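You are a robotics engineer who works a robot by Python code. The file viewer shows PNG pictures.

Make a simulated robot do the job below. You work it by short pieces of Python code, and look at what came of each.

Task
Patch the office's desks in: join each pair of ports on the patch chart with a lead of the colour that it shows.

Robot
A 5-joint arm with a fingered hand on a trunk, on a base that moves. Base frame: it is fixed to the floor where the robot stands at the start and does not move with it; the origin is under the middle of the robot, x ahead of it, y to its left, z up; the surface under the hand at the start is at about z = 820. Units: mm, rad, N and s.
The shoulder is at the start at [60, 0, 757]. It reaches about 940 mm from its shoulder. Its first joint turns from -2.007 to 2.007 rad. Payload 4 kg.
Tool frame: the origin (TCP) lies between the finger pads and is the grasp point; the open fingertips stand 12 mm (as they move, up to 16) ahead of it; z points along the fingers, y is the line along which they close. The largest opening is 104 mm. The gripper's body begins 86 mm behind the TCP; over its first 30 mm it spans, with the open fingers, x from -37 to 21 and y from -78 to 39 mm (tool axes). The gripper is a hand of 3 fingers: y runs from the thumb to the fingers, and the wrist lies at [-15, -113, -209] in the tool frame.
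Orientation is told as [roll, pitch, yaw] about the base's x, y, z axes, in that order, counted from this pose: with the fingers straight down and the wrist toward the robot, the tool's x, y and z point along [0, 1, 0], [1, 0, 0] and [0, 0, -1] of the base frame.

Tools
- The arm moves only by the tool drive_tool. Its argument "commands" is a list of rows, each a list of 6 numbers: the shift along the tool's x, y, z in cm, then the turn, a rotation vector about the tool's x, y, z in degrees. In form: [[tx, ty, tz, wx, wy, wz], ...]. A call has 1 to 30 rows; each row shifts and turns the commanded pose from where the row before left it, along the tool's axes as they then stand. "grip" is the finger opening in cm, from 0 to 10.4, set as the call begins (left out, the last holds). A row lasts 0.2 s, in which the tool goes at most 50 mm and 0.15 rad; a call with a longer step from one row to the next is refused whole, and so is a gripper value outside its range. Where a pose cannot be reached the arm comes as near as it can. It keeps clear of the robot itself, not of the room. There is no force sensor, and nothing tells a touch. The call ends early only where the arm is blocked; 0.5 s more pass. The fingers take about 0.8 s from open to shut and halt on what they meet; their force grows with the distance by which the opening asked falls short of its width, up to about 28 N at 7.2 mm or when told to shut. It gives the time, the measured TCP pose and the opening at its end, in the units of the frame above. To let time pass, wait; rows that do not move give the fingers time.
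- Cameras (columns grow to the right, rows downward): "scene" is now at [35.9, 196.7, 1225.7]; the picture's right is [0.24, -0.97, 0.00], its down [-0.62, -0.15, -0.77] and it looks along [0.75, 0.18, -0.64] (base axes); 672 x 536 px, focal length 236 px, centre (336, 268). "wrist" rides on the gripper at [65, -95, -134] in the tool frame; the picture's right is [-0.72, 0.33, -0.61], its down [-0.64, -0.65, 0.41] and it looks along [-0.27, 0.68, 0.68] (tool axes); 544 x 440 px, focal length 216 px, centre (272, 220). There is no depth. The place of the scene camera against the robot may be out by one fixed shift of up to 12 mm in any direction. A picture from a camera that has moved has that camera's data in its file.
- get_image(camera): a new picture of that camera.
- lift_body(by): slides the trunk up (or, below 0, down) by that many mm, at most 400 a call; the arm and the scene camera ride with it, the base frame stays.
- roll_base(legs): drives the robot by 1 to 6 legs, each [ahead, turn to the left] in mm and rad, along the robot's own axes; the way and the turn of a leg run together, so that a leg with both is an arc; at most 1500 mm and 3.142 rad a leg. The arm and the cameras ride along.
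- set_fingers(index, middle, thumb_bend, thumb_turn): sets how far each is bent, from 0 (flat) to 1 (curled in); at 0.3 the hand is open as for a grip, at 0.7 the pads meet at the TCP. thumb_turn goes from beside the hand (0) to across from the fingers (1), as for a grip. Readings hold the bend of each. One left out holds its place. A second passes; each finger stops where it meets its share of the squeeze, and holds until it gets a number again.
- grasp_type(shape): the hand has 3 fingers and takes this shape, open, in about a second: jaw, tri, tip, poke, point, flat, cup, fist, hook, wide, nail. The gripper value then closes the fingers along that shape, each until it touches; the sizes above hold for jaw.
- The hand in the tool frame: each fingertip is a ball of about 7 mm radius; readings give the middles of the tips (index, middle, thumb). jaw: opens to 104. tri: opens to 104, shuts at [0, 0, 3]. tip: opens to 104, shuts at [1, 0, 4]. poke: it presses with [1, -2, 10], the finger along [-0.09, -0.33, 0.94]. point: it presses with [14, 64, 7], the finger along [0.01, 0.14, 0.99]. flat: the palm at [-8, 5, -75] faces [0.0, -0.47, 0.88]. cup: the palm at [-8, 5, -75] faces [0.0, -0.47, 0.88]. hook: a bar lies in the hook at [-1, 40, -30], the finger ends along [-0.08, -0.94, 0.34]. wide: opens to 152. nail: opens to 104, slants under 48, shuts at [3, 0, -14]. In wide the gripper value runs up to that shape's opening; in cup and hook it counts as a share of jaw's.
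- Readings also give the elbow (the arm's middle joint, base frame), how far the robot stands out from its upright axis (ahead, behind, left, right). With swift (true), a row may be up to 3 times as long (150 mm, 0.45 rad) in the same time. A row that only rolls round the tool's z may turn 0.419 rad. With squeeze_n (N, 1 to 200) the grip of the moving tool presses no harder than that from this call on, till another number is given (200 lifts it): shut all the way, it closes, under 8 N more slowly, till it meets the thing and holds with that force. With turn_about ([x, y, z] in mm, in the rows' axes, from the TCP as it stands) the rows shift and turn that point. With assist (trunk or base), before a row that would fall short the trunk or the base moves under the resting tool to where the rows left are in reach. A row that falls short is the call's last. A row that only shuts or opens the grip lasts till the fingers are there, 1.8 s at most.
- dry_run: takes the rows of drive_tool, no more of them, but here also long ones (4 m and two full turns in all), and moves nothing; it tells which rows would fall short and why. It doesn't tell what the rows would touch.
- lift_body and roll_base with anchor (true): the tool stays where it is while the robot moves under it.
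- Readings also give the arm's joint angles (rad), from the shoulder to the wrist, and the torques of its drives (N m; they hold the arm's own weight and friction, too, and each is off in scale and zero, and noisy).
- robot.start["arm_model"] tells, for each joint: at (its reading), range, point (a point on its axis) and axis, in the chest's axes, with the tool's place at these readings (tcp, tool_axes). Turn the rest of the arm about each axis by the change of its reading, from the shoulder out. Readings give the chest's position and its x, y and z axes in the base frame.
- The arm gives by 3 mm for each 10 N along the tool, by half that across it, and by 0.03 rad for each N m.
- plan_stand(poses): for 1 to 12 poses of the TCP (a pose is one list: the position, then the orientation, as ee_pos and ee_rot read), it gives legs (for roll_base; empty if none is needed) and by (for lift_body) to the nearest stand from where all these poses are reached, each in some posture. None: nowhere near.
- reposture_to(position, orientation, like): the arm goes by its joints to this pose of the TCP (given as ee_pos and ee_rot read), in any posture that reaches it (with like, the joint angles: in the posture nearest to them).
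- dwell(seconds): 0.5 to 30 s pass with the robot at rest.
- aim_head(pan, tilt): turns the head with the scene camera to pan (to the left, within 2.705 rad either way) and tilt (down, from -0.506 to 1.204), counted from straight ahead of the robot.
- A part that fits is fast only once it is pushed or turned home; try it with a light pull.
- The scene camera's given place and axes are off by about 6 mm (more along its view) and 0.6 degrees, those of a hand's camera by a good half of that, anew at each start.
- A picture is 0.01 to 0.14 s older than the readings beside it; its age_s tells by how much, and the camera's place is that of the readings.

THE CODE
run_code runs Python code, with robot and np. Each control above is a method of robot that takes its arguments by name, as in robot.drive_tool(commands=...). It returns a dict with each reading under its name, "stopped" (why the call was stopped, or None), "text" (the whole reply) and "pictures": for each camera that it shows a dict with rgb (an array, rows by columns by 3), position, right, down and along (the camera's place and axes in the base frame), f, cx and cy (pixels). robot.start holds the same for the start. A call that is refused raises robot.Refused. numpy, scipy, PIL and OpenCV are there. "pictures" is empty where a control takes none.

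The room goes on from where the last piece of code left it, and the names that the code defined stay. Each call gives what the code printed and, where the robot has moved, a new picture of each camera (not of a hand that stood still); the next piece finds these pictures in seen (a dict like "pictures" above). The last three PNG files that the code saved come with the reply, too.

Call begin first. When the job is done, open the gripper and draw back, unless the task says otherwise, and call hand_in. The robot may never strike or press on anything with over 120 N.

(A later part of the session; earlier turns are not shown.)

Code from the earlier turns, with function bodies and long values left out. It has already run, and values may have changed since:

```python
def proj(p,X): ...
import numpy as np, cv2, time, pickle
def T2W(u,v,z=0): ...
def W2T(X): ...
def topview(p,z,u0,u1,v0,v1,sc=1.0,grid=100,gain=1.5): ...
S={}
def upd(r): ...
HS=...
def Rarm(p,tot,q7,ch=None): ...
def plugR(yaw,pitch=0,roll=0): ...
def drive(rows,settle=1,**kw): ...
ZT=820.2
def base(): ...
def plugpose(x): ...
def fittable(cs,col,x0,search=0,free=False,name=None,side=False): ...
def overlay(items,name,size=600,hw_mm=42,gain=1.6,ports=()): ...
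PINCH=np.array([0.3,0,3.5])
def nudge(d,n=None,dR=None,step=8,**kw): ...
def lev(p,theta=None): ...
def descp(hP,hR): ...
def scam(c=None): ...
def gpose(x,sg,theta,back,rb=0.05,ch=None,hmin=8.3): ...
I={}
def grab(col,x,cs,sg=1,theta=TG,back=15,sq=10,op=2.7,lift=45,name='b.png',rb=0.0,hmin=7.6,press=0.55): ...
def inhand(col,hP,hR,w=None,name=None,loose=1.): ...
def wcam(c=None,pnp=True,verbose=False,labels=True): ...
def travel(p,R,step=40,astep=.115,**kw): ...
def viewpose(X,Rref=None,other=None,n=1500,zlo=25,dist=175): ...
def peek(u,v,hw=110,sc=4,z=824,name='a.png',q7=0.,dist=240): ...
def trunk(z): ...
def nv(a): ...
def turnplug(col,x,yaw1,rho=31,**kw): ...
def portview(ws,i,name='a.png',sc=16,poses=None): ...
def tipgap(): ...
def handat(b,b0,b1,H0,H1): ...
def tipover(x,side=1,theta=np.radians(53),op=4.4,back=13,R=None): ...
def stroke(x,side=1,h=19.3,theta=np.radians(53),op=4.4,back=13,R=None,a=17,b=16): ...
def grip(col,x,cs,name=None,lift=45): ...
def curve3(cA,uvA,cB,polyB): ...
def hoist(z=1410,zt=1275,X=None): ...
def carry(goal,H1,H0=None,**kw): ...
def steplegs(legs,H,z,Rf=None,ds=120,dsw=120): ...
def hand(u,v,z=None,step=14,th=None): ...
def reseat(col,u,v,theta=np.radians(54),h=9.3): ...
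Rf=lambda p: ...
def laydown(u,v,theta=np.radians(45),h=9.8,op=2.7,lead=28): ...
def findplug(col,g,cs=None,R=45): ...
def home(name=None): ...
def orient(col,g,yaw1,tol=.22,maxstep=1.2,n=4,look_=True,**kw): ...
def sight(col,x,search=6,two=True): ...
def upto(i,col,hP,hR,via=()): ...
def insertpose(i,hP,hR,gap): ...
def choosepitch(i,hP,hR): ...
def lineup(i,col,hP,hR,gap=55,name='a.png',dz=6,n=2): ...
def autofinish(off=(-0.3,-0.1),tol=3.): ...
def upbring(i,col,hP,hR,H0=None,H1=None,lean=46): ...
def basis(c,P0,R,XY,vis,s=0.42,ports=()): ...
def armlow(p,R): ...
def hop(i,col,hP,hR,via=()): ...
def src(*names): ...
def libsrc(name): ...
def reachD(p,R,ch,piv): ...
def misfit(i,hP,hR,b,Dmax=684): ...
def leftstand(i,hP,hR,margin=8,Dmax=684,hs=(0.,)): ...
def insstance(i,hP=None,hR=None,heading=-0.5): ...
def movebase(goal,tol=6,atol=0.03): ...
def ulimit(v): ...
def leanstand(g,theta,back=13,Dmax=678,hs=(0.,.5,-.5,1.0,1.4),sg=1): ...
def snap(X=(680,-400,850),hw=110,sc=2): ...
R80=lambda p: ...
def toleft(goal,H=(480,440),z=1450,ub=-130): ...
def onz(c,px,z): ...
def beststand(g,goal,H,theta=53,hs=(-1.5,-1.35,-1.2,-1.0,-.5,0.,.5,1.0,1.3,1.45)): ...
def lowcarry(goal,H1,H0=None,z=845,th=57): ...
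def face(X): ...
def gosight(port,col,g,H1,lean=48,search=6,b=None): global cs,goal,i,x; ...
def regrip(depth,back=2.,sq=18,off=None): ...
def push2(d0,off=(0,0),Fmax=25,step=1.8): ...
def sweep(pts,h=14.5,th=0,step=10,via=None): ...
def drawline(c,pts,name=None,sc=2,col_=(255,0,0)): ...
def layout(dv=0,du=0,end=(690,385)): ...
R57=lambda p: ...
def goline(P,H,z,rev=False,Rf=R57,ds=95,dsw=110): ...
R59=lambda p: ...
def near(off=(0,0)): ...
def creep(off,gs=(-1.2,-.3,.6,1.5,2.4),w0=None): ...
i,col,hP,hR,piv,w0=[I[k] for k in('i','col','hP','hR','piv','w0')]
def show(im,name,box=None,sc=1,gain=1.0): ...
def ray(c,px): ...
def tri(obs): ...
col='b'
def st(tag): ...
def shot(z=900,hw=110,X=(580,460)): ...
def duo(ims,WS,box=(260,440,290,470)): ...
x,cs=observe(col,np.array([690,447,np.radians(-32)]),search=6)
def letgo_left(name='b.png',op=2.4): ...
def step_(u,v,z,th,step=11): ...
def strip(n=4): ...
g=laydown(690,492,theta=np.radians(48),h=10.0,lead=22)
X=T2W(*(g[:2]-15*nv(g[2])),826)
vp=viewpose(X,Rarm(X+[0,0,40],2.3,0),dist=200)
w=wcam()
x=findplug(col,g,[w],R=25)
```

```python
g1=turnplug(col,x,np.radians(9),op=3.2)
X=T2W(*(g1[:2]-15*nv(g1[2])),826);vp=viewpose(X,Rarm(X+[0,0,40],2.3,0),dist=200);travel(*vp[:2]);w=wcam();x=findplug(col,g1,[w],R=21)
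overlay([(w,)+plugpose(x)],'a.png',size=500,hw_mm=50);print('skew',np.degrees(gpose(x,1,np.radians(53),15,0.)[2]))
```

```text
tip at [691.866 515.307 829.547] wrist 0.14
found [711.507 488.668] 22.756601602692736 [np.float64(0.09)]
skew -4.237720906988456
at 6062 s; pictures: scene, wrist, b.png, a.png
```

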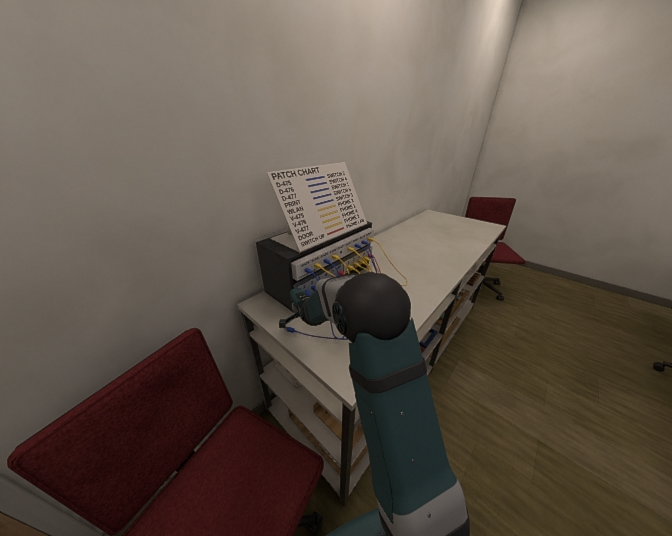

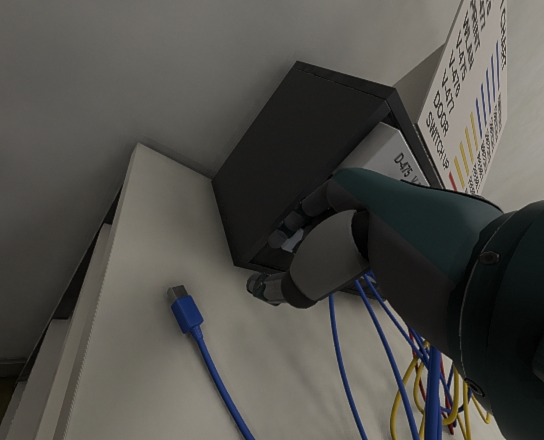

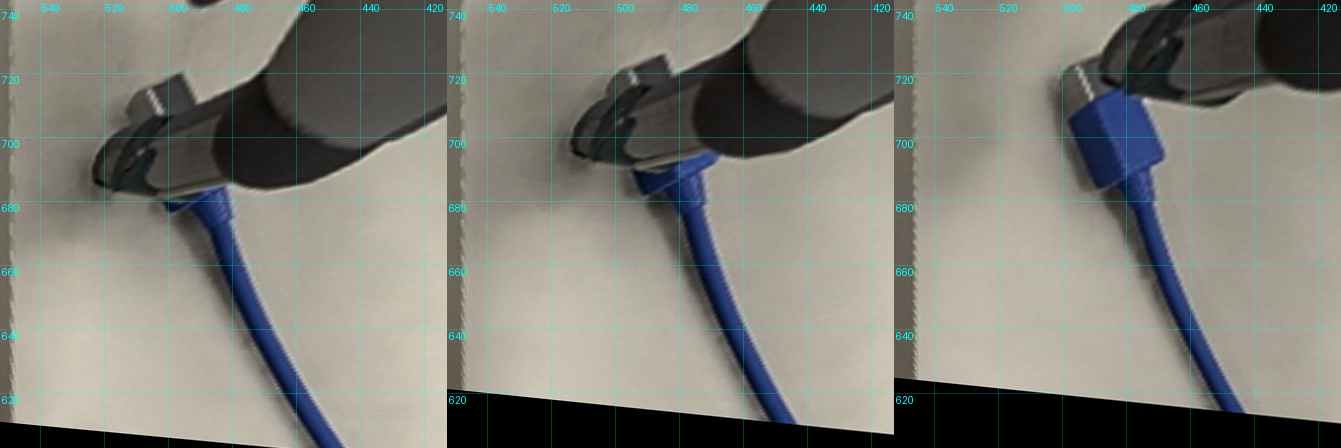

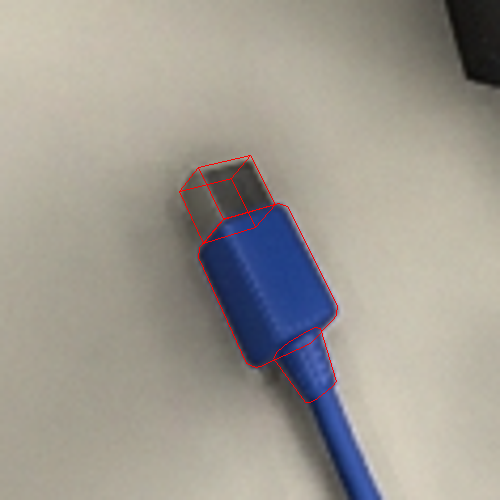

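```python
gosight('D477','b',x,(680,490),lean=50,b=base())
hP,hR=grab(col,x,cs,theta=np.radians(53),back=13.5,sq=10,name=None,press=1.3,hmin=6.8,lift=16)
hP,hR,w=inhand(col,hP,hR,name='b.png');print(tipgap(),S['fingertips'][::2])
drive([[0]*6]*3,grip=0,squeeze_n=13.5);hP,hR,w=inhand(col,hP,hR);print(tipgap(),S['fingertips'][::2])
upd(robot.dwell(seconds=3));hP,hR,w=inhand(col,hP,hR,name='c.png');print(tipgap(),S['fingertips'][::2])
```

```text
goal [ 50.    743.139  -0.5  ]
plug [711.2 488.4] yaw 22.5 lift -0.2 pitch -1.0 roll -5.9 rms 0.09
[(np.float64(0.09), -6), (np.float64(0.106), 102), (np.float64(0.124), -6), (np.float64(0.125), -78)]
[711.2 488.4] yaw 22.5 lift -0.2 pitch -1.0 roll -5.9 skew -1.6
skew -1.5 q [-0.065  0.626  2.04  -0.656  1.051]
before closing: pinch [-12.4   -1.44   5.68] skew -1.5 roll -0.0 lean 53.5 wrist 2.02
opening 15.2 [[-0.2, 12.8, 4.7], [2.3, -13.0, 1.3]]
in hand: pinch [-12.53   1.15   4.61] skew -1.3 roll 2.9 lean 51.0 rms 11 | prior pinch [-12.41   0.52   5.68] skew 0.1 roll -0.0 lean 53.5
25.8 [[-0.2, 12.8, 4.7], [2.3, -13.0, 1.3]]
in hand: pinch [-13.     1.28   4.5 ] skew -0.4 roll 4.1 lean 50.1 rms 13 | prior pinch [-12.41   0.42   5.68] skew 0.1 roll -0.0 lean 53.5
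25.799999999999997 [[0.5, 12.7, 4.2], [2.3, -13.1, 3.0]]
in hand: pinch [-13.05   1.32   4.5 ] skew -0.2 roll 4.0 lean 50.3 rms 13 | prior pinch [-12.41   0.42   5.68] skew 0.1 roll -0.0 lean 53.5
25.799999999999997 [[0.5, 12.7, 4.2], [2.3, -13.1, 3.0]]
at 6087 s; pictures: scene, wrist, a.png, b.png, c.png
```

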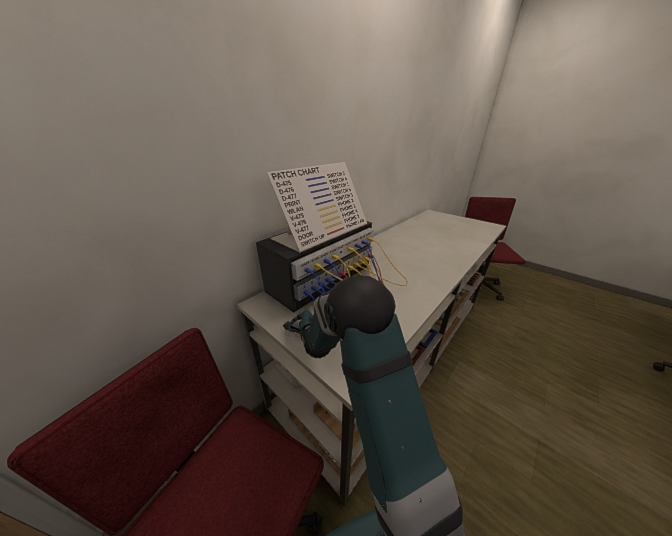

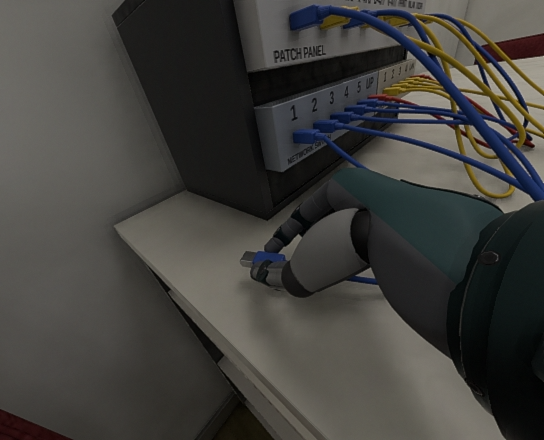

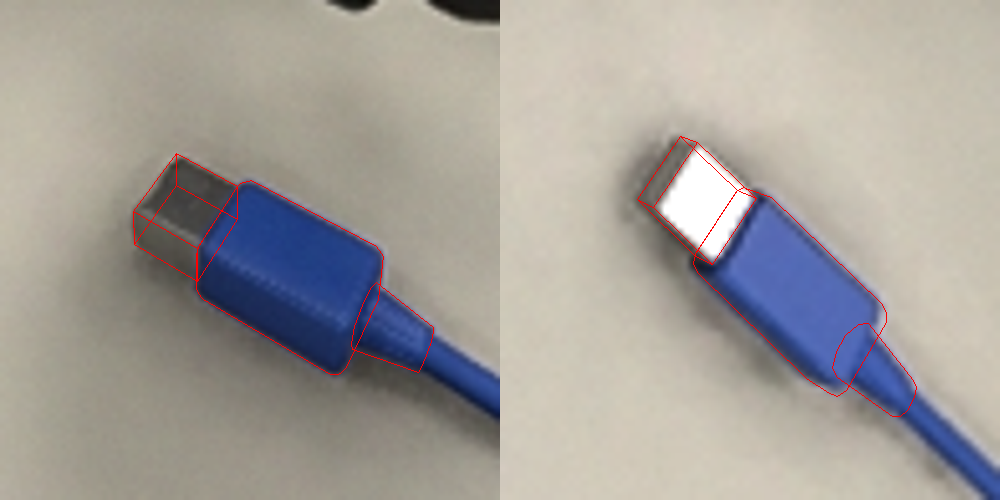

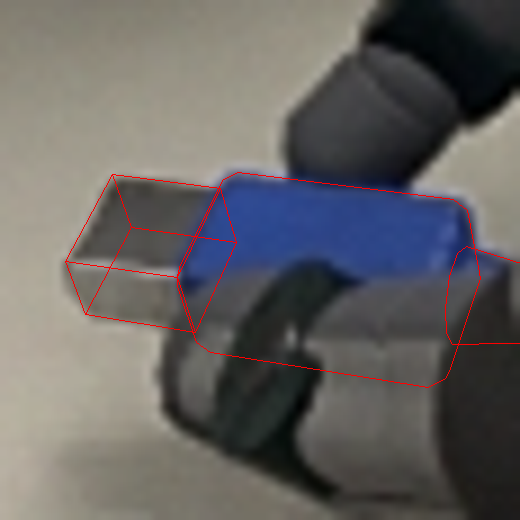

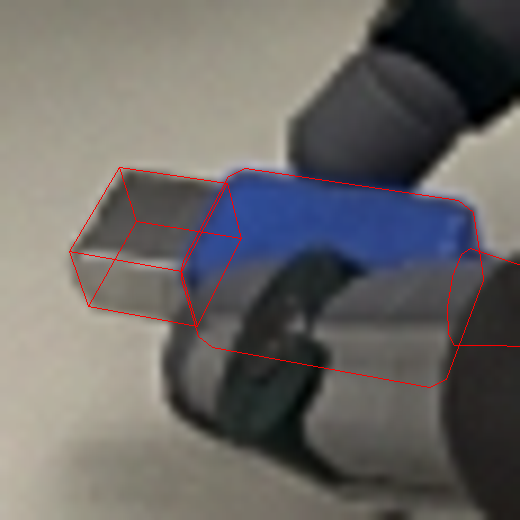

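```python
gp,R,sk=gpose(x,1,np.radians(53),15,0.,hmin=8.3);P0,Rp=plugpose(x)
X=gp+HS[:,:3]@R.T;L=(X-P0)@plugR(x[2]);h=X[:,2]-HS[:,3]-ZT
for k in np.argsort(h)[:10]: print(k,np.round(HS[k],1),'plug frame',np.round(L[k,:2]),'bottom %.1f'%h[k])
for th in (45,49,53):
    gp,R,sk=gpose(x,1,np.radians(th),15,0.,hmin=8.3);X=gp+HS[:,:3]@R.T;h=X[:,2]-HS[:,3]-ZT;print(th,np.round(np.degrees(sk),1),[(int(k),round(h[k],1)) for k in np.argsort(h)[:6]])
show(np.hstack([np.array(show(c,None,box=(220,200,420,330),sc=4,gain=1.7)) for c in I['gw'][:2]]),'a.png')
c=scam();uv=proj(c,T2W(640,470,850));show(c,'b.png',box=(uv[0]-60,uv[1]-45,uv[0]+60,uv[1]+45),sc=8,gain=1.4)
```

```text
1 [  0. -20.   3.   8.] plug frame [-15.  20.] bottom -1.7
0 [ 0. 20.  4.  8.] plug frame [-15. -20.] bottom 1.8
4 [-12.  25. -27.  12.] plug frame [-47. -23.] bottom 7.8
5 [  0. -40. -25.  12.] plug frame [-37.  42.] bottom 9.3
2 [  3.  35. -25.  12.] plug frame [-37. -32.] bottom 19.4
6 [  0. -45. -60.  20.] plug frame [-64.  50.] bottom 22.2
7 [ -5.   0. -90.  33.] plug frame [-92.   7.] bottom 28.2
9 [ -15.  -60. -138.   48.] plug frame [-135.   70.] bottom 28.5
8 [  -8.  -30. -110.   38.] plug frame [-109.   38.] bottom 30.0
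3 [  5.  40. -60.  15.] plug frame [-63. -34.] bottom 39.9
45 2.8 [(1, np.float64(-1.6)), (0, np.float64(1.8)), (4, np.float64(12.3)), (5, np.float64(12.5)), (2, np.float64(22.2)), (6, np.float64(29.2))]
49 0.6 [(1, np.float64(-1.6)), (0, np.float64(1.8)), (4, np.float64(10.1)), (5, np.float64(11.0)), (2, np.float64(20.9)), (6, np.float64(25.8))]
53 -1.4 [(1, np.float64(-1.7)), (0, np.float64(1.8)), (4, np.float64(7.8)), (5, np.float64(9.3)), (2, np.float64(19.4)), (6, np.float64(22.2))]
at 6087 s; pictures: a.png, b.png
```

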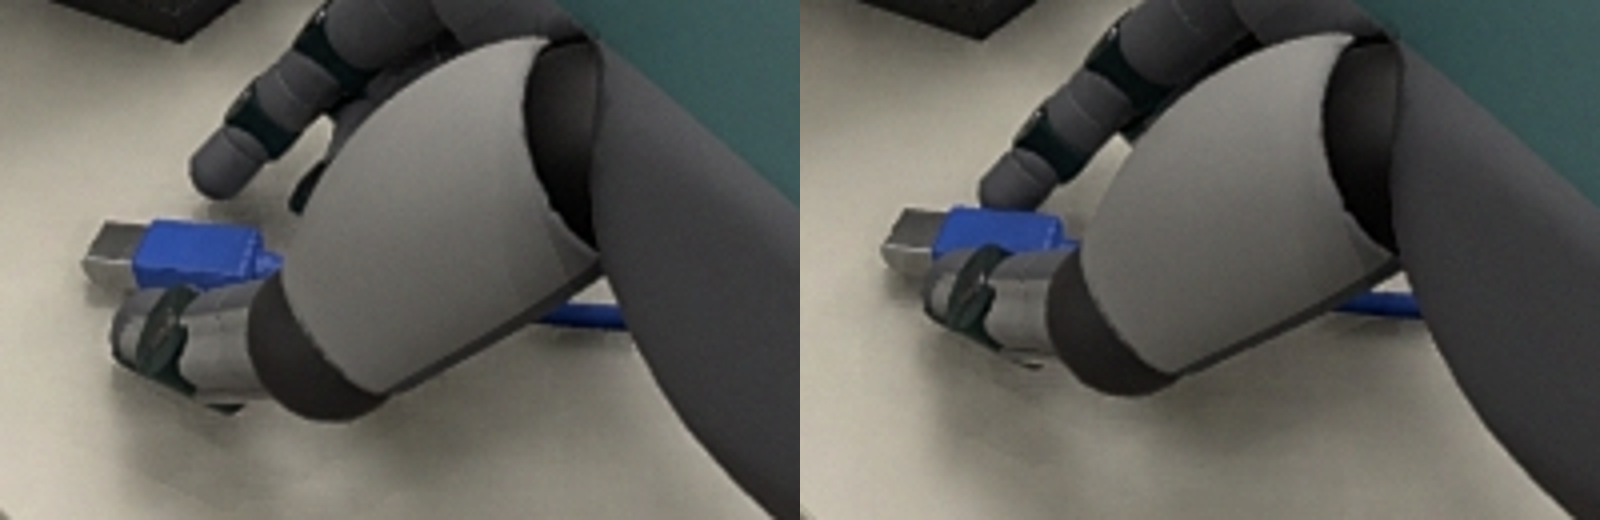

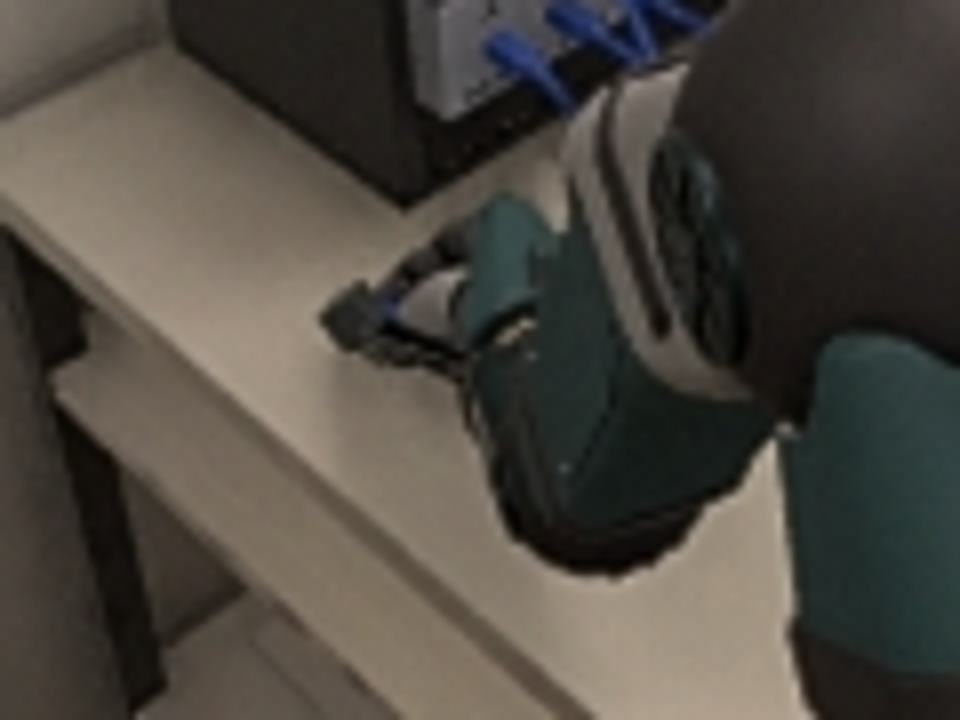

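```python
def grab2(col,x,cs,theta=np.radians(53),back=14.5,sq=10,op=2.7,lift=16,hmin=7.3,press=1.15):
    def flat(x): y=np.array(x,float);y[3:]=0;return y
    drive([[0]*6],grip=op,squeeze_n=200,settle=0)
    gp,R,sk=gpose(flat(x),1,theta,back,0.,hmin=hmin);print('skew %.1f'%np.degrees(sk))
    travel(gp+[0,0,28],R);w=wcam();t6=S['joint torques'][5];nudge(gp+[0,0,7]-w['tp'],step=8);w=wcam();t6=min(t6,S['joint torques'][5])
    x,q=fittable(cs+[w],col,x,free=True);print(np.round(x[:2],1),np.round(np.degrees(x[[2,4,5]]),1),round(x[3],1));x=flat(x);gp,R,sk=gpose(x,1,theta,back,0.,hmin=hmin)
    nudge(gp+[0,0,2.5]-w['tp'],step=4);w=wcam()
    for k in range(5):
        e=gp-w['tp'];t=S['joint torques'][5]-t6;print('  e',np.round(W2T(e),1),'t %.2f'%t)
        if t>press+.35: e=np.array([0,0,.6])
        elif t>press-.25 or (np.abs(e[:2]).max()<1.2 and abs(e[2])<0.5): break
        nudge(e*.8,step=4);w=wcam()
    P0,Rp=plugpose(x);hP=w['tR'].T@(P0-w['tp']);hR=w['tR'].T@Rp
    print('before closing:',descp(hP,hR),'wrist',round(S['joint torques'][5]-t6,2))
    drive([[0]*6]*2,grip=1.35);nudge([0,0,3],step=3,settle=0);drive([[0]*6]*3,grip=0,squeeze_n=sq);w1=wcam(pnp=False)
    nudge([0,0,lift],step=8);w2=wcam(pnp=False);print('opening',S['opening'],S['fingertips'][::2])
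    I['gw']=[w,w1,w2];I['grasp']=(hP,hR);return hP,hR
w=wcam();z=(w['tp']+w['tR']@PINCH)[2];nudge([0,0,ZT+11.0-z],step=4);drive([[0]*6]*2,grip=2.7,squeeze_n=200);nudge([0,0,40],step=10)
gosight('D477','b',x,(680,490),lean=50,b=base())
hP,hR=grab2(col,x,cs);hP,hR,w=inhand(col,hP,hR,name='b.png');print(tipgap())
```

```text
goal [ 50.    743.139  -0.5  ]
plug [712.6 488.1] yaw 25.5 lift -0.9 pitch 1.3 roll 4.3 rms 0.10
[(np.float64(0.105), 4), (np.float64(0.118), 110), (np.float64(0.128), 5), (np.float64(0.131), -32)]
[712.6 488.1] yaw 25.4 lift -0.9 pitch 1.3 roll 4.4 skew -9.0
skew -6.7
[712.6 488. ] [25.5  1.5  4.4] -1.0
  e [-0.5 -0.3 -2.9] t -0.07
  e [ 0.3 -0.9 -0.9] t 0.67
  e [-0.1 -0.4 -1.5] t 0.92
before closing: pinch [-14.2    0.31   2.87] skew -6.9 roll 0.0 lean 53.0 wrist 0.92
opening 11.9 [[1.5, 13.4, 3.7], [0.2, -12.9, 2.6]]
in hand: pinch [-13.54   0.7    2.82] skew -4.2 roll 1.7 lean 53.0 rms 14 | prior pinch [-14.27   0.86   2.87] skew -2.1 roll 0.0 lean 53.0
26.3
at 6108 s; pictures: scene, wrist, a.png, b.png
```

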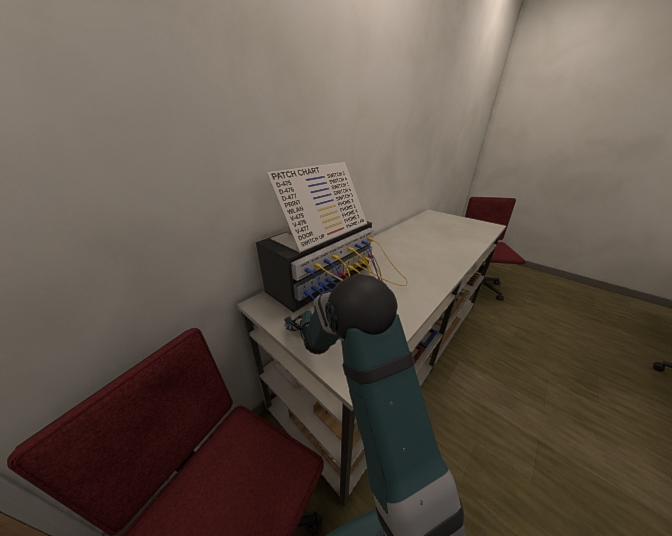

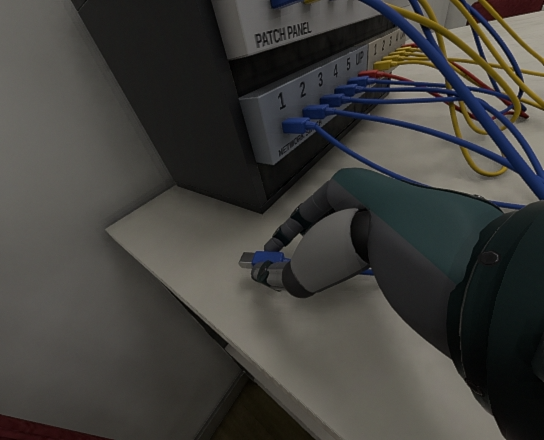

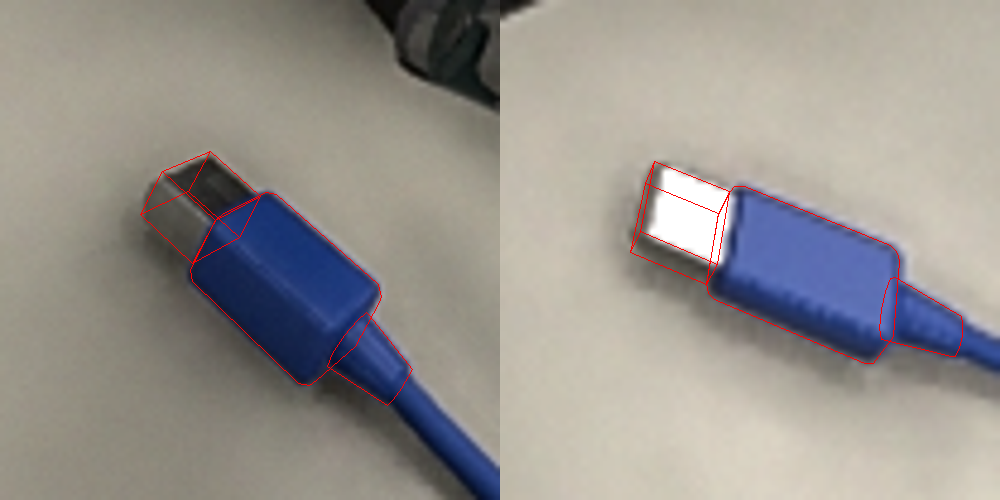

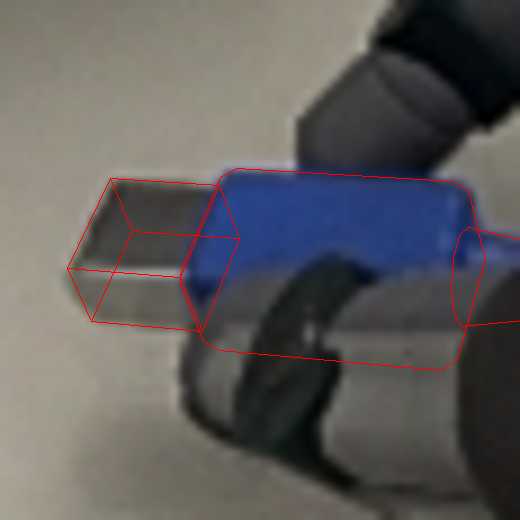

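```python
drive([[0]*6]*2,grip=0,squeeze_n=13);hP,hR,w=inhand(col,hP,hR);print(tipgap())
WS=[];CS=[]
step_(650,520,880,66,13);step_(590,510,935,76,13);trunk(1070);step_(550,450,1065,82,13);step_(535,370,1095,82,13);hP,hR,w=inhand(col,hP,hR)
step_(555,280,1100,80,13);step_(600,205,1080,76,13);step_(660,163,1032,66,10)
strip(4);hP,hR,w=inhand(col,hP,hR,name='b.png');print(choosepitch(i,hP,hR))
```

```text
in hand: pinch [-13.66   0.69   2.86] skew -3.9 roll 2.2 lean 52.7 rms 14 | prior pinch [-14.27   0.86   2.87] skew -2.1 roll 0.0 lean 53.0
26.3
 [650. 519. 880.] gap 26.3 t 6110
 [591. 512. 935.] gap 26.2 t 6112
 [ 552.  450. 1066.] gap 25.8 t 6116
 [ 533.  370. 1094.] gap 25.8 t 6118
in hand: pinch [-13.43  -0.16   2.37] skew -0.5 roll -2.2 lean 49.7 rms 14 | prior pinch [-14.16  -0.48   2.87] skew -2.1 roll 0.0 lean 53.0
 [ 556.  280. 1102.] gap 24.9 t 6120
 [ 599.  204. 1079.] gap 25.8 t 6122
 [ 660.  166. 1031.] gap 24.0 t 6124
in hand: pinch [-13.23   0.48   2.42] skew 0.9 roll -1.1 lean 39.1 rms 21 | prior pinch [-14.22   0.22   2.87] skew -2.1 roll 0.0 lean 53.0
(np.float64(0.84587607015648), np.float64(0.04363323129985824), np.float64(-0.03532773094747034), array([ 0.913, -3.365,  1.586]))
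at 6125 s; pictures: scene, wrist, a.png, b.png
```

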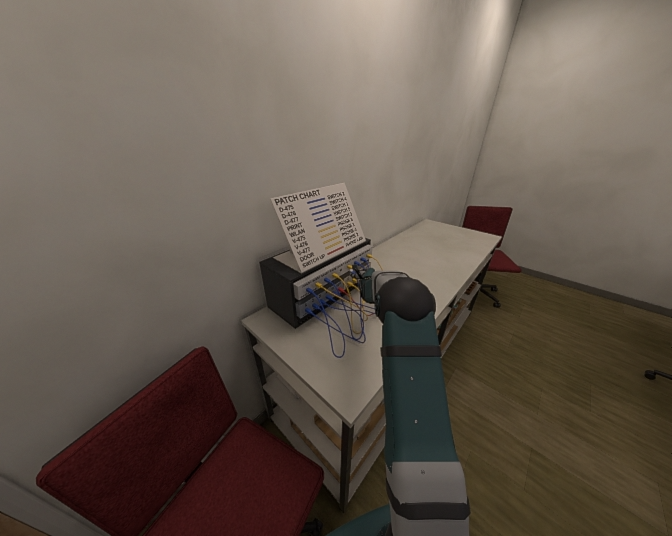

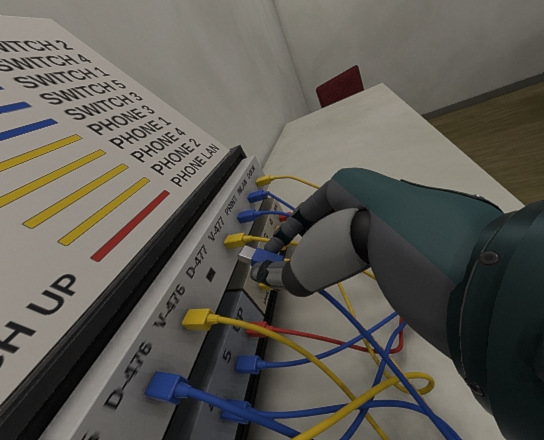

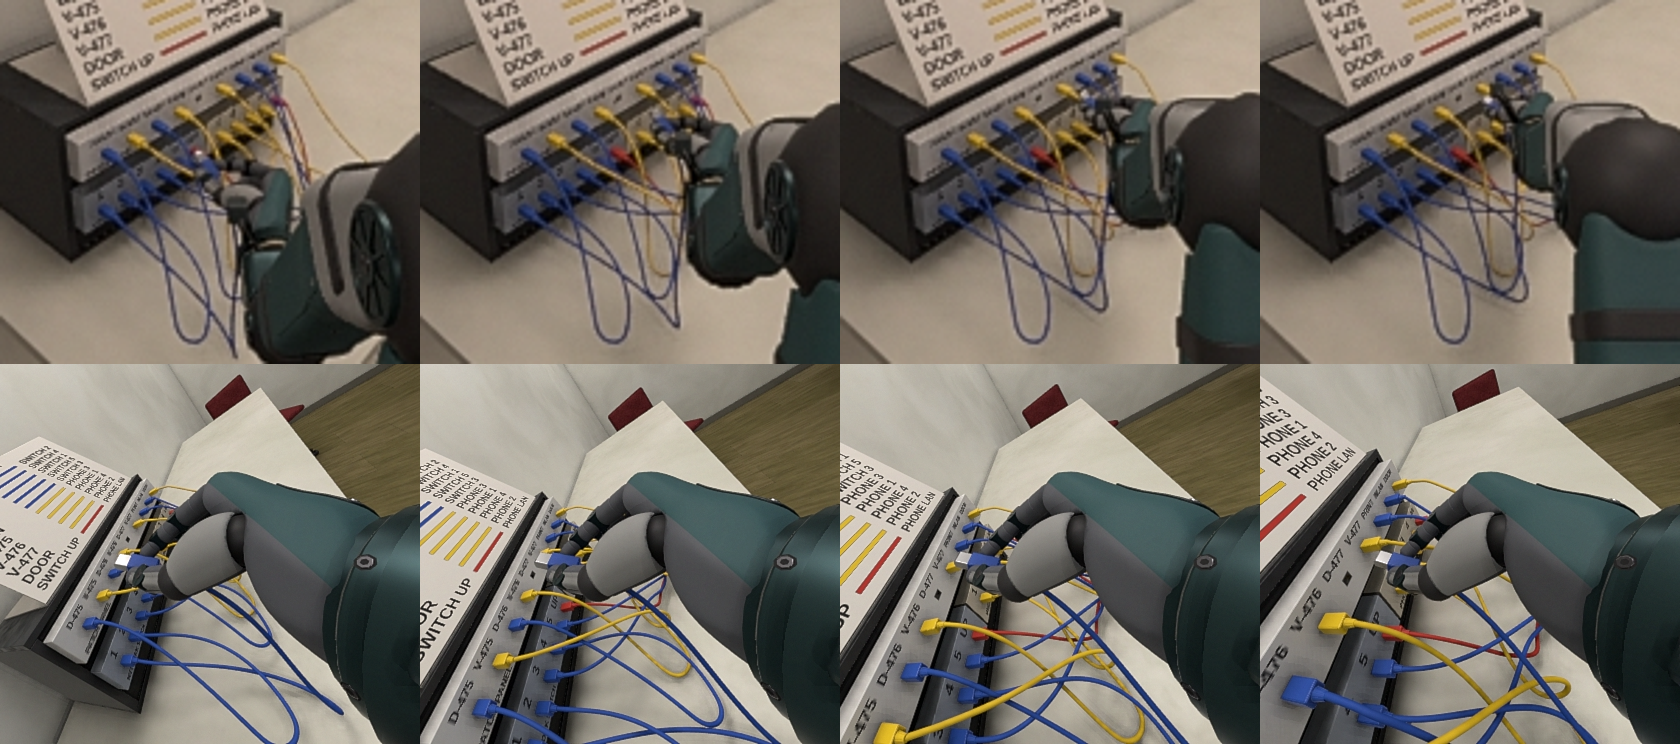

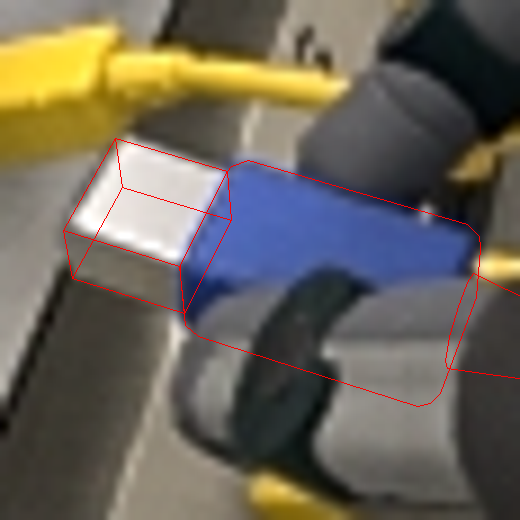

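```python
c=scam();show(c,'a.png',box=(295,255,405,365),sc=9,gain=1.4)
w=wcam(pnp=False);show(w,'b.png',box=(200,220,544,440),sc=3.6,gain=1.5)
hP,hR,w=inhand(col,hP,hR,w=w);print(S['time_s'],tipgap())
```

```text
in hand: pinch [-13.09   0.41   2.53] skew 1.1 roll 2.6 lean 28.7 rms 25 | prior pinch [-14.22   0.22   2.87] skew -2.1 roll 0.0 lean 53.0
6124.3 24.0
at 6128 s; pictures: a.png, b.png
```

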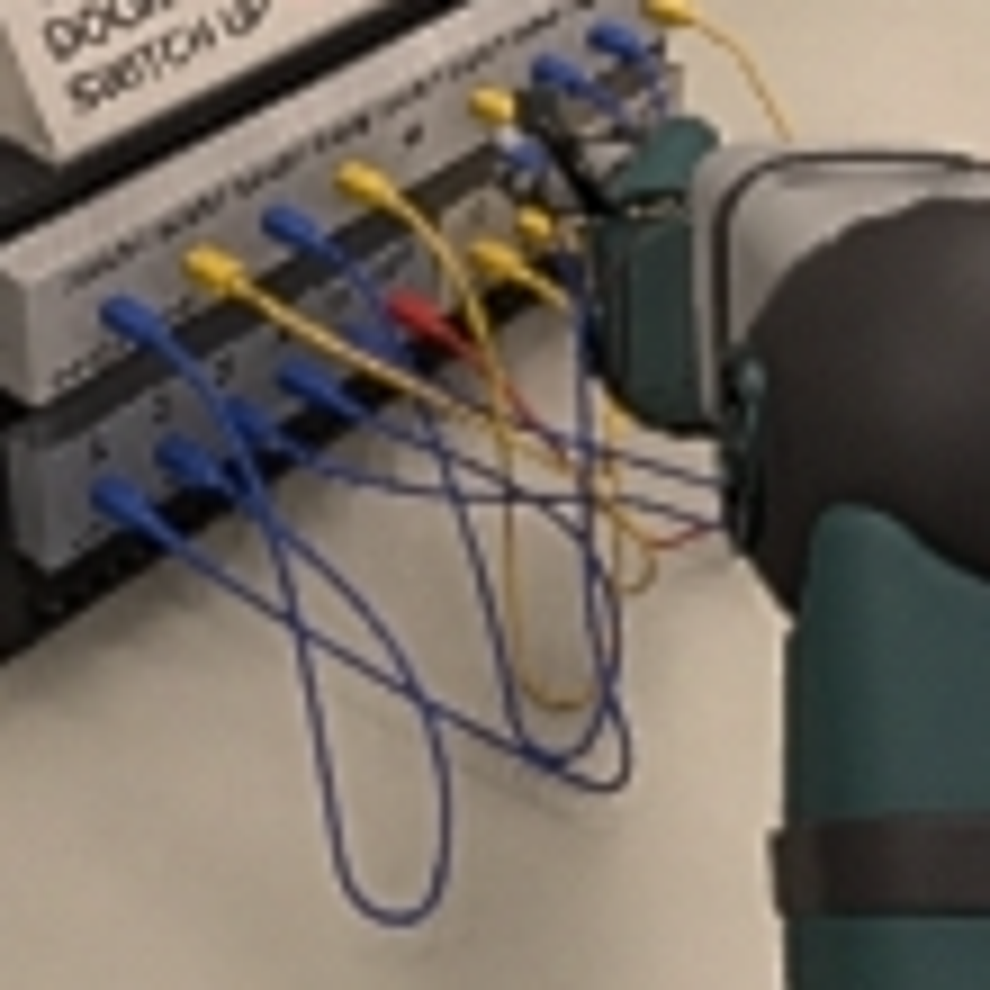

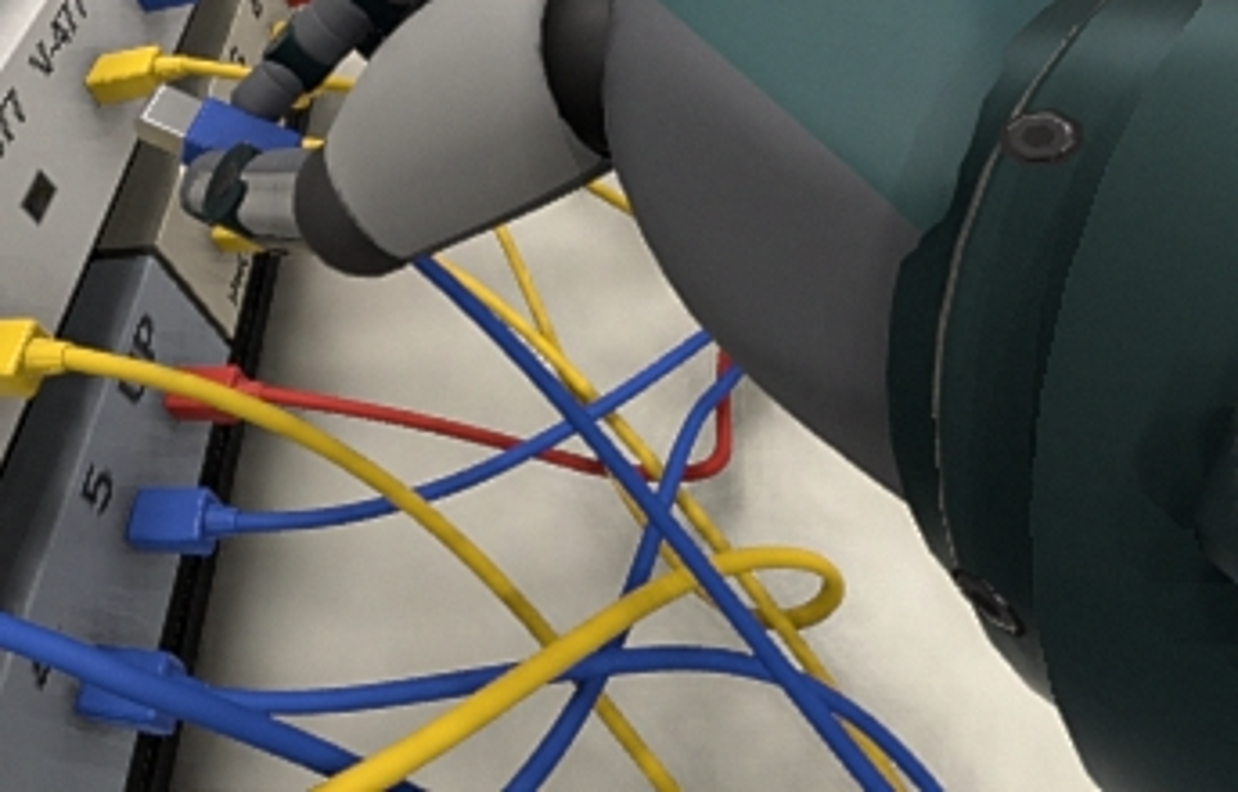

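```python
WS=[];CS=[]
step_(600,205,1080,76,13);step_(555,280,1100,80,13);step_(535,370,1095,82,13);step_(555,455,1065,80,13);step_(600,500,1030,70,13);trunk(975);step_(680,495,880,55,12)
strip(4);hP,hR,w=inhand(col,hP,hR,name='b.png');print(S['fingertips'],S['opening'],S['bend'])
```

```text
[ 601.  203. 1081.] gap 25.7 t 6132
 [ 555.  281. 1100.] gap 25.8 t 6134
 [ 535.  370. 1095.] gap 25.8 t 6136
 [ 556.  454. 1066.] gap 26.0 t 6138
 [ 599.  500. 1029.] gap 25.3 t 6140
 [681. 496. 880.] gap 25.3 t 6144
in hand: pinch [-13.49   0.63   2.55] skew -1.3 roll 3.2 lean 26.4 rms 16 | prior pinch [-14.28   0.96   2.87] skew -2.1 roll 0.0 lean 53.0
[[0.6, 13.0, 3.1], [-9.5, -2.4, -57.3], [1.8, -12.3, 2.9]] 12.3 [0.66, 1.0, 0.66, 1.0]
at 6144 s; pictures: scene, wrist, a.png, b.png
```

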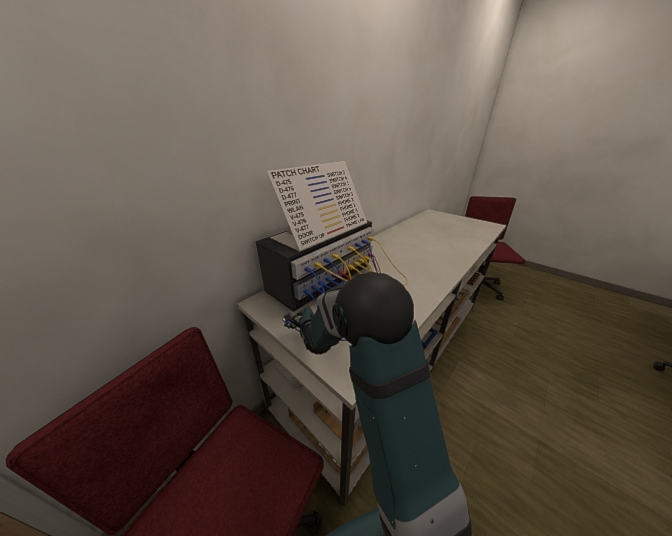

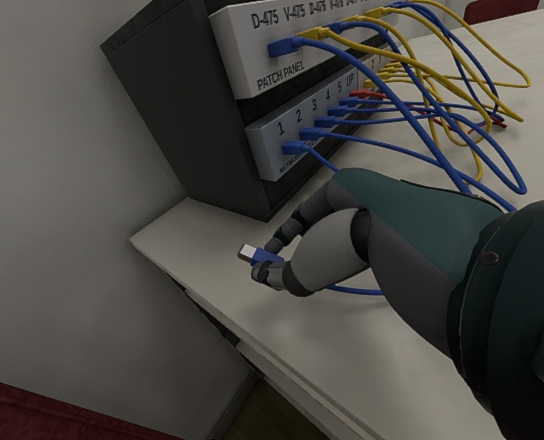

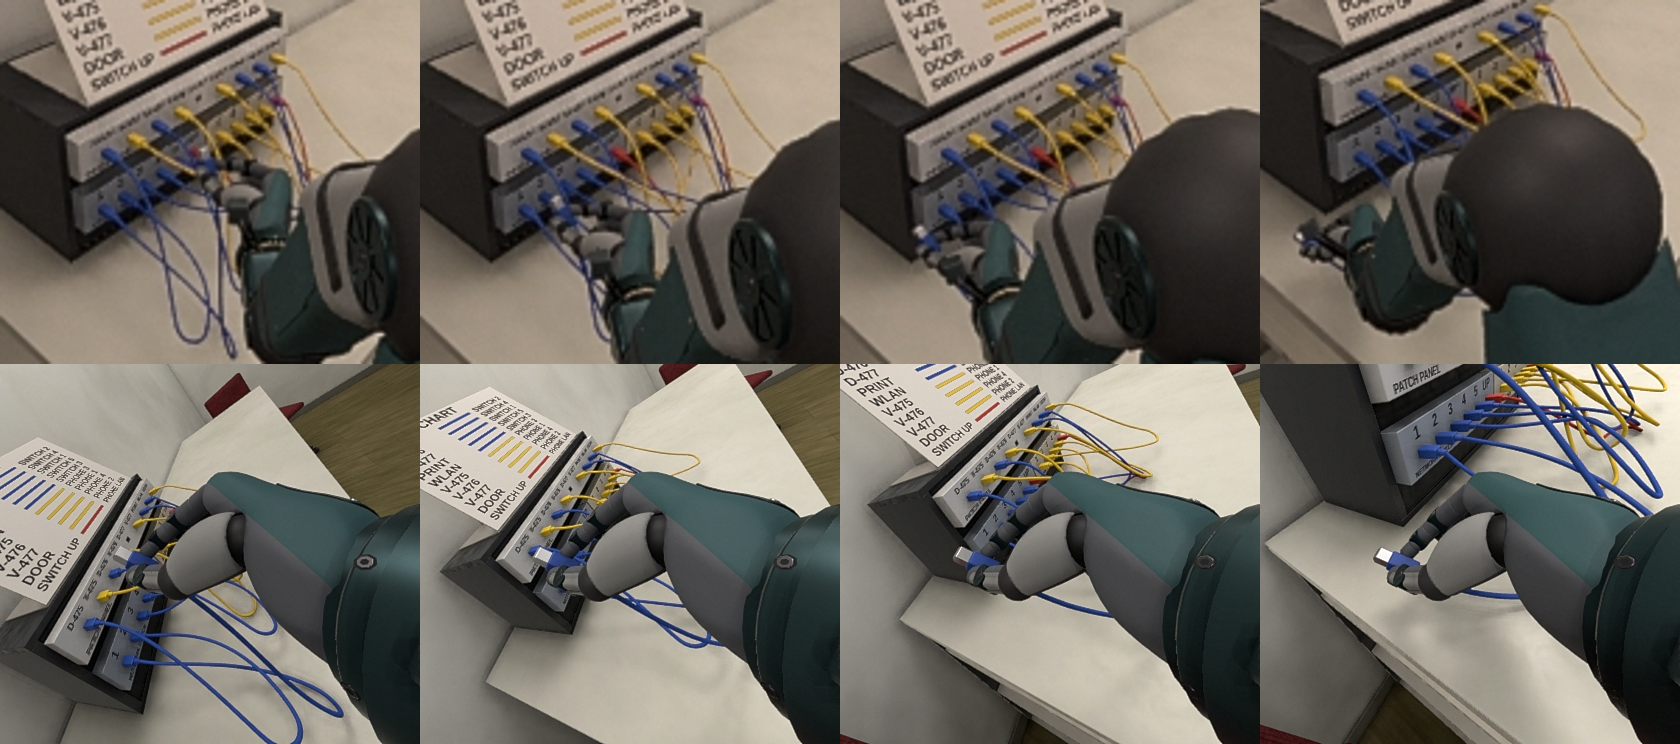

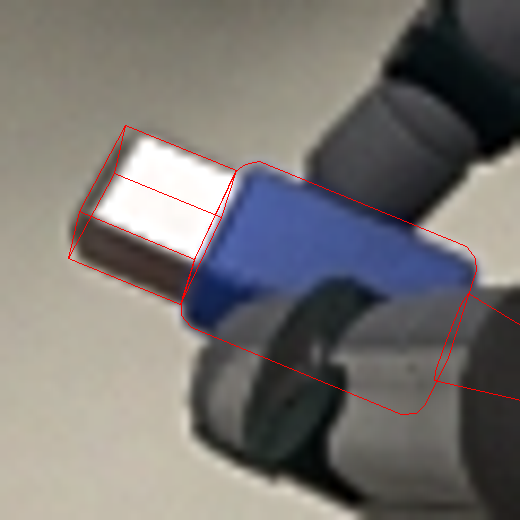

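```python
hand(688,490,848,step=8,th=42);hP,hR,w=inhand(col,hP,hR)
for sq in (16,20,24):
    drive([[0]*6]*4,grip=0,squeeze_n=sq);upd(robot.dwell(seconds=1.5));hP,hR,w=inhand(col,hP,hR,name='b.png');print(sq,tipgap(),S['fingertips'][::2],S['opening'])
    if tipgap()<22: break
```

```text
in hand: pinch [-13.37   0.79   2.73] skew -0.8 roll 4.9 lean 26.4 rms 15 | prior pinch [-14.28   0.96   2.87] skew -2.1 roll 0.0 lean 53.0
in hand: pinch [-13.56   0.36   2.24] skew 0.2 roll 5.6 lean 25.5 rms 18 | prior pinch [-14.2    0.02   2.87] skew -2.1 roll 0.0 lean 53.0
16 25.2 [[0.8, 12.0, 4.7], [2.3, -13.2, 2.5]] 11.3
in hand: pinch [-13.48   0.2    2.12] skew -0.7 roll 5.0 lean 26.0 rms 17 | prior pinch [-14.2    0.02   2.87] skew -2.1 roll 0.0 lean 53.0
20 25.2 [[0.7, 12.0, 3.7], [2.3, -13.2, 2.5]] 12.9
in hand: pinch [-13.63   0.71   2.49] skew -0.5 roll 5.2 lean 26.3 rms 19 | prior pinch [-14.25   0.66   2.87] skew -2.1 roll 0.0 lean 53.0
24 24.1 [[1.0, 12.1, 4.4], [2.4, -12.0, 3.0]] 10.5
at 6153 s; pictures: scene, wrist, b.png
```

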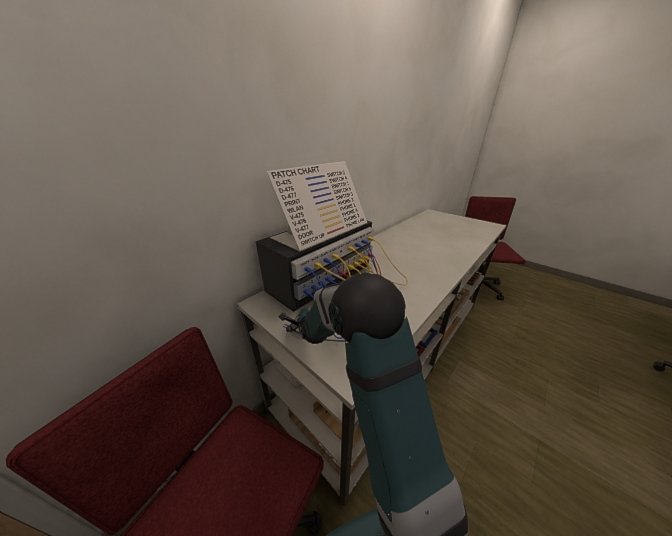

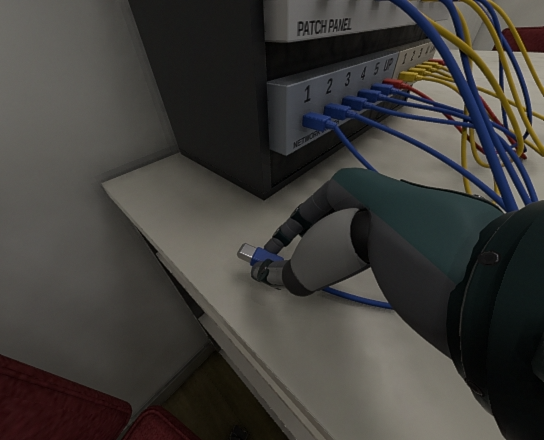

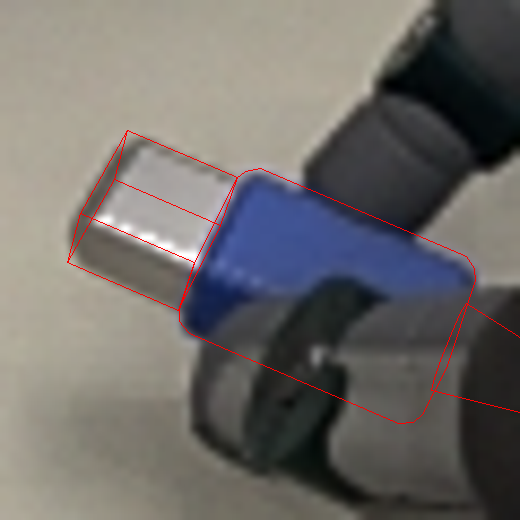

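```python
def inh(name=None):
    global hP,hR
    I['grasp']=(hP,hR);hP,hR,w=inhand(col,hP,hR,name=name,loose=1.5)
hand(660,490,900,step=10,th=30);hand(650,490,985,step=10,th=12);inh()
for sq in (24,18,13,10):
    drive([[0]*6]*3,grip=0,squeeze_n=sq);upd(robot.dwell(seconds=3));print(sq,tipgap());inh('b.png')
```

```text
in hand: pinch [-13.33   0.33   2.67] skew 1.7 roll 5.4 lean 22.5 rms 19 | prior pinch [-13.64   0.62   2.49] skew 0.5 roll 5.2 lean 26.3
24 24.1
in hand: pinch [-13.52  -0.35   2.23] skew 1.4 roll 4.2 lean 23.5 rms 22 | prior pinch [-13.34  -0.31   2.67] skew 1.4 roll 5.4 lean 22.5
18 24.0
in hand: pinch [-13.4   -0.49   2.19] skew 1.9 roll 3.4 lean 22.0 rms 20 | prior pinch [-13.52  -0.35   2.23] skew 1.2 roll 4.2 lean 23.5
13 24.1
in hand: pinch [-13.5   -0.35   1.94] skew 1.4 roll 3.6 lean 21.8 rms 21 | prior pinch [-13.4   -0.31   2.19] skew 1.4 roll 3.4 lean 22.0
10 24.299999999999997
in hand: pinch [-13.29  -0.43   1.85] skew 0.6 roll 3.5 lean 21.2 rms 19 | prior pinch [-13.5   -0.4    1.94] skew 1.3 roll 3.6 lean 21.8
at 6174 s; pictures: scene, wrist, b.png
```

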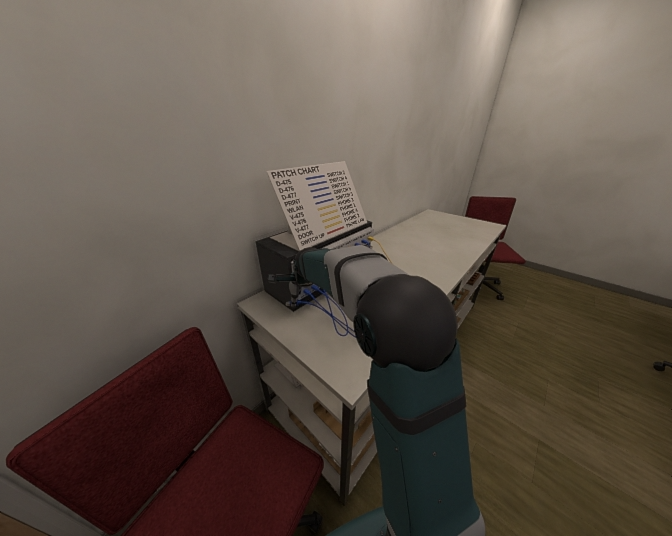

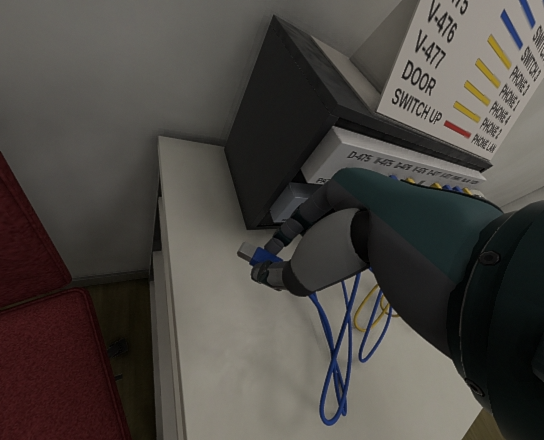

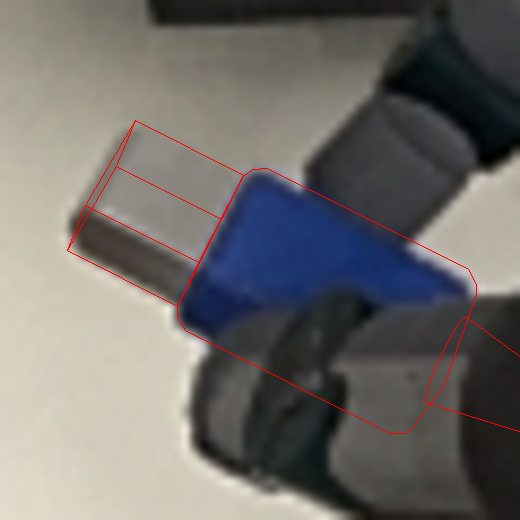

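```python
hand(665,480,900,step=10,th=30);hand(680,468,865,step=10,th=42)
g=laydown(704,464,theta=np.radians(46),h=10.2,lead=20);print(g,np.degrees(g[2]))
nudge(T2W(-30,30,60),step=14)
V=[peek(560,330,hw=170,sc=3,name=None) if False else None]
V=[]
for (u,v,z,th) in((600,470,1080,20),(520,380,1150,10),(470,520,1000,50)):
    P=T2W(u,v,z);travel(P,lev(P,np.radians(th)));V.append(wcam())
show(np.hstack([w['rgb'] for w in V]),'a.png',sc=1.1,gain=1.4)
```

```text
[715.253 468.169   0.355] 20.328462027770996
Traceback (most recent call last):
  File "code384", line 7, in <module>
    P=T2W(u,v,z);travel(P,lev(P,np.radians(th)));V.append(wcam())
                 ~~~~~~^^^^^^^^^^^^^^^^^^^^^^^^^
ValueError: no safe way
at 6195 s; pictures: scene, wrist
```

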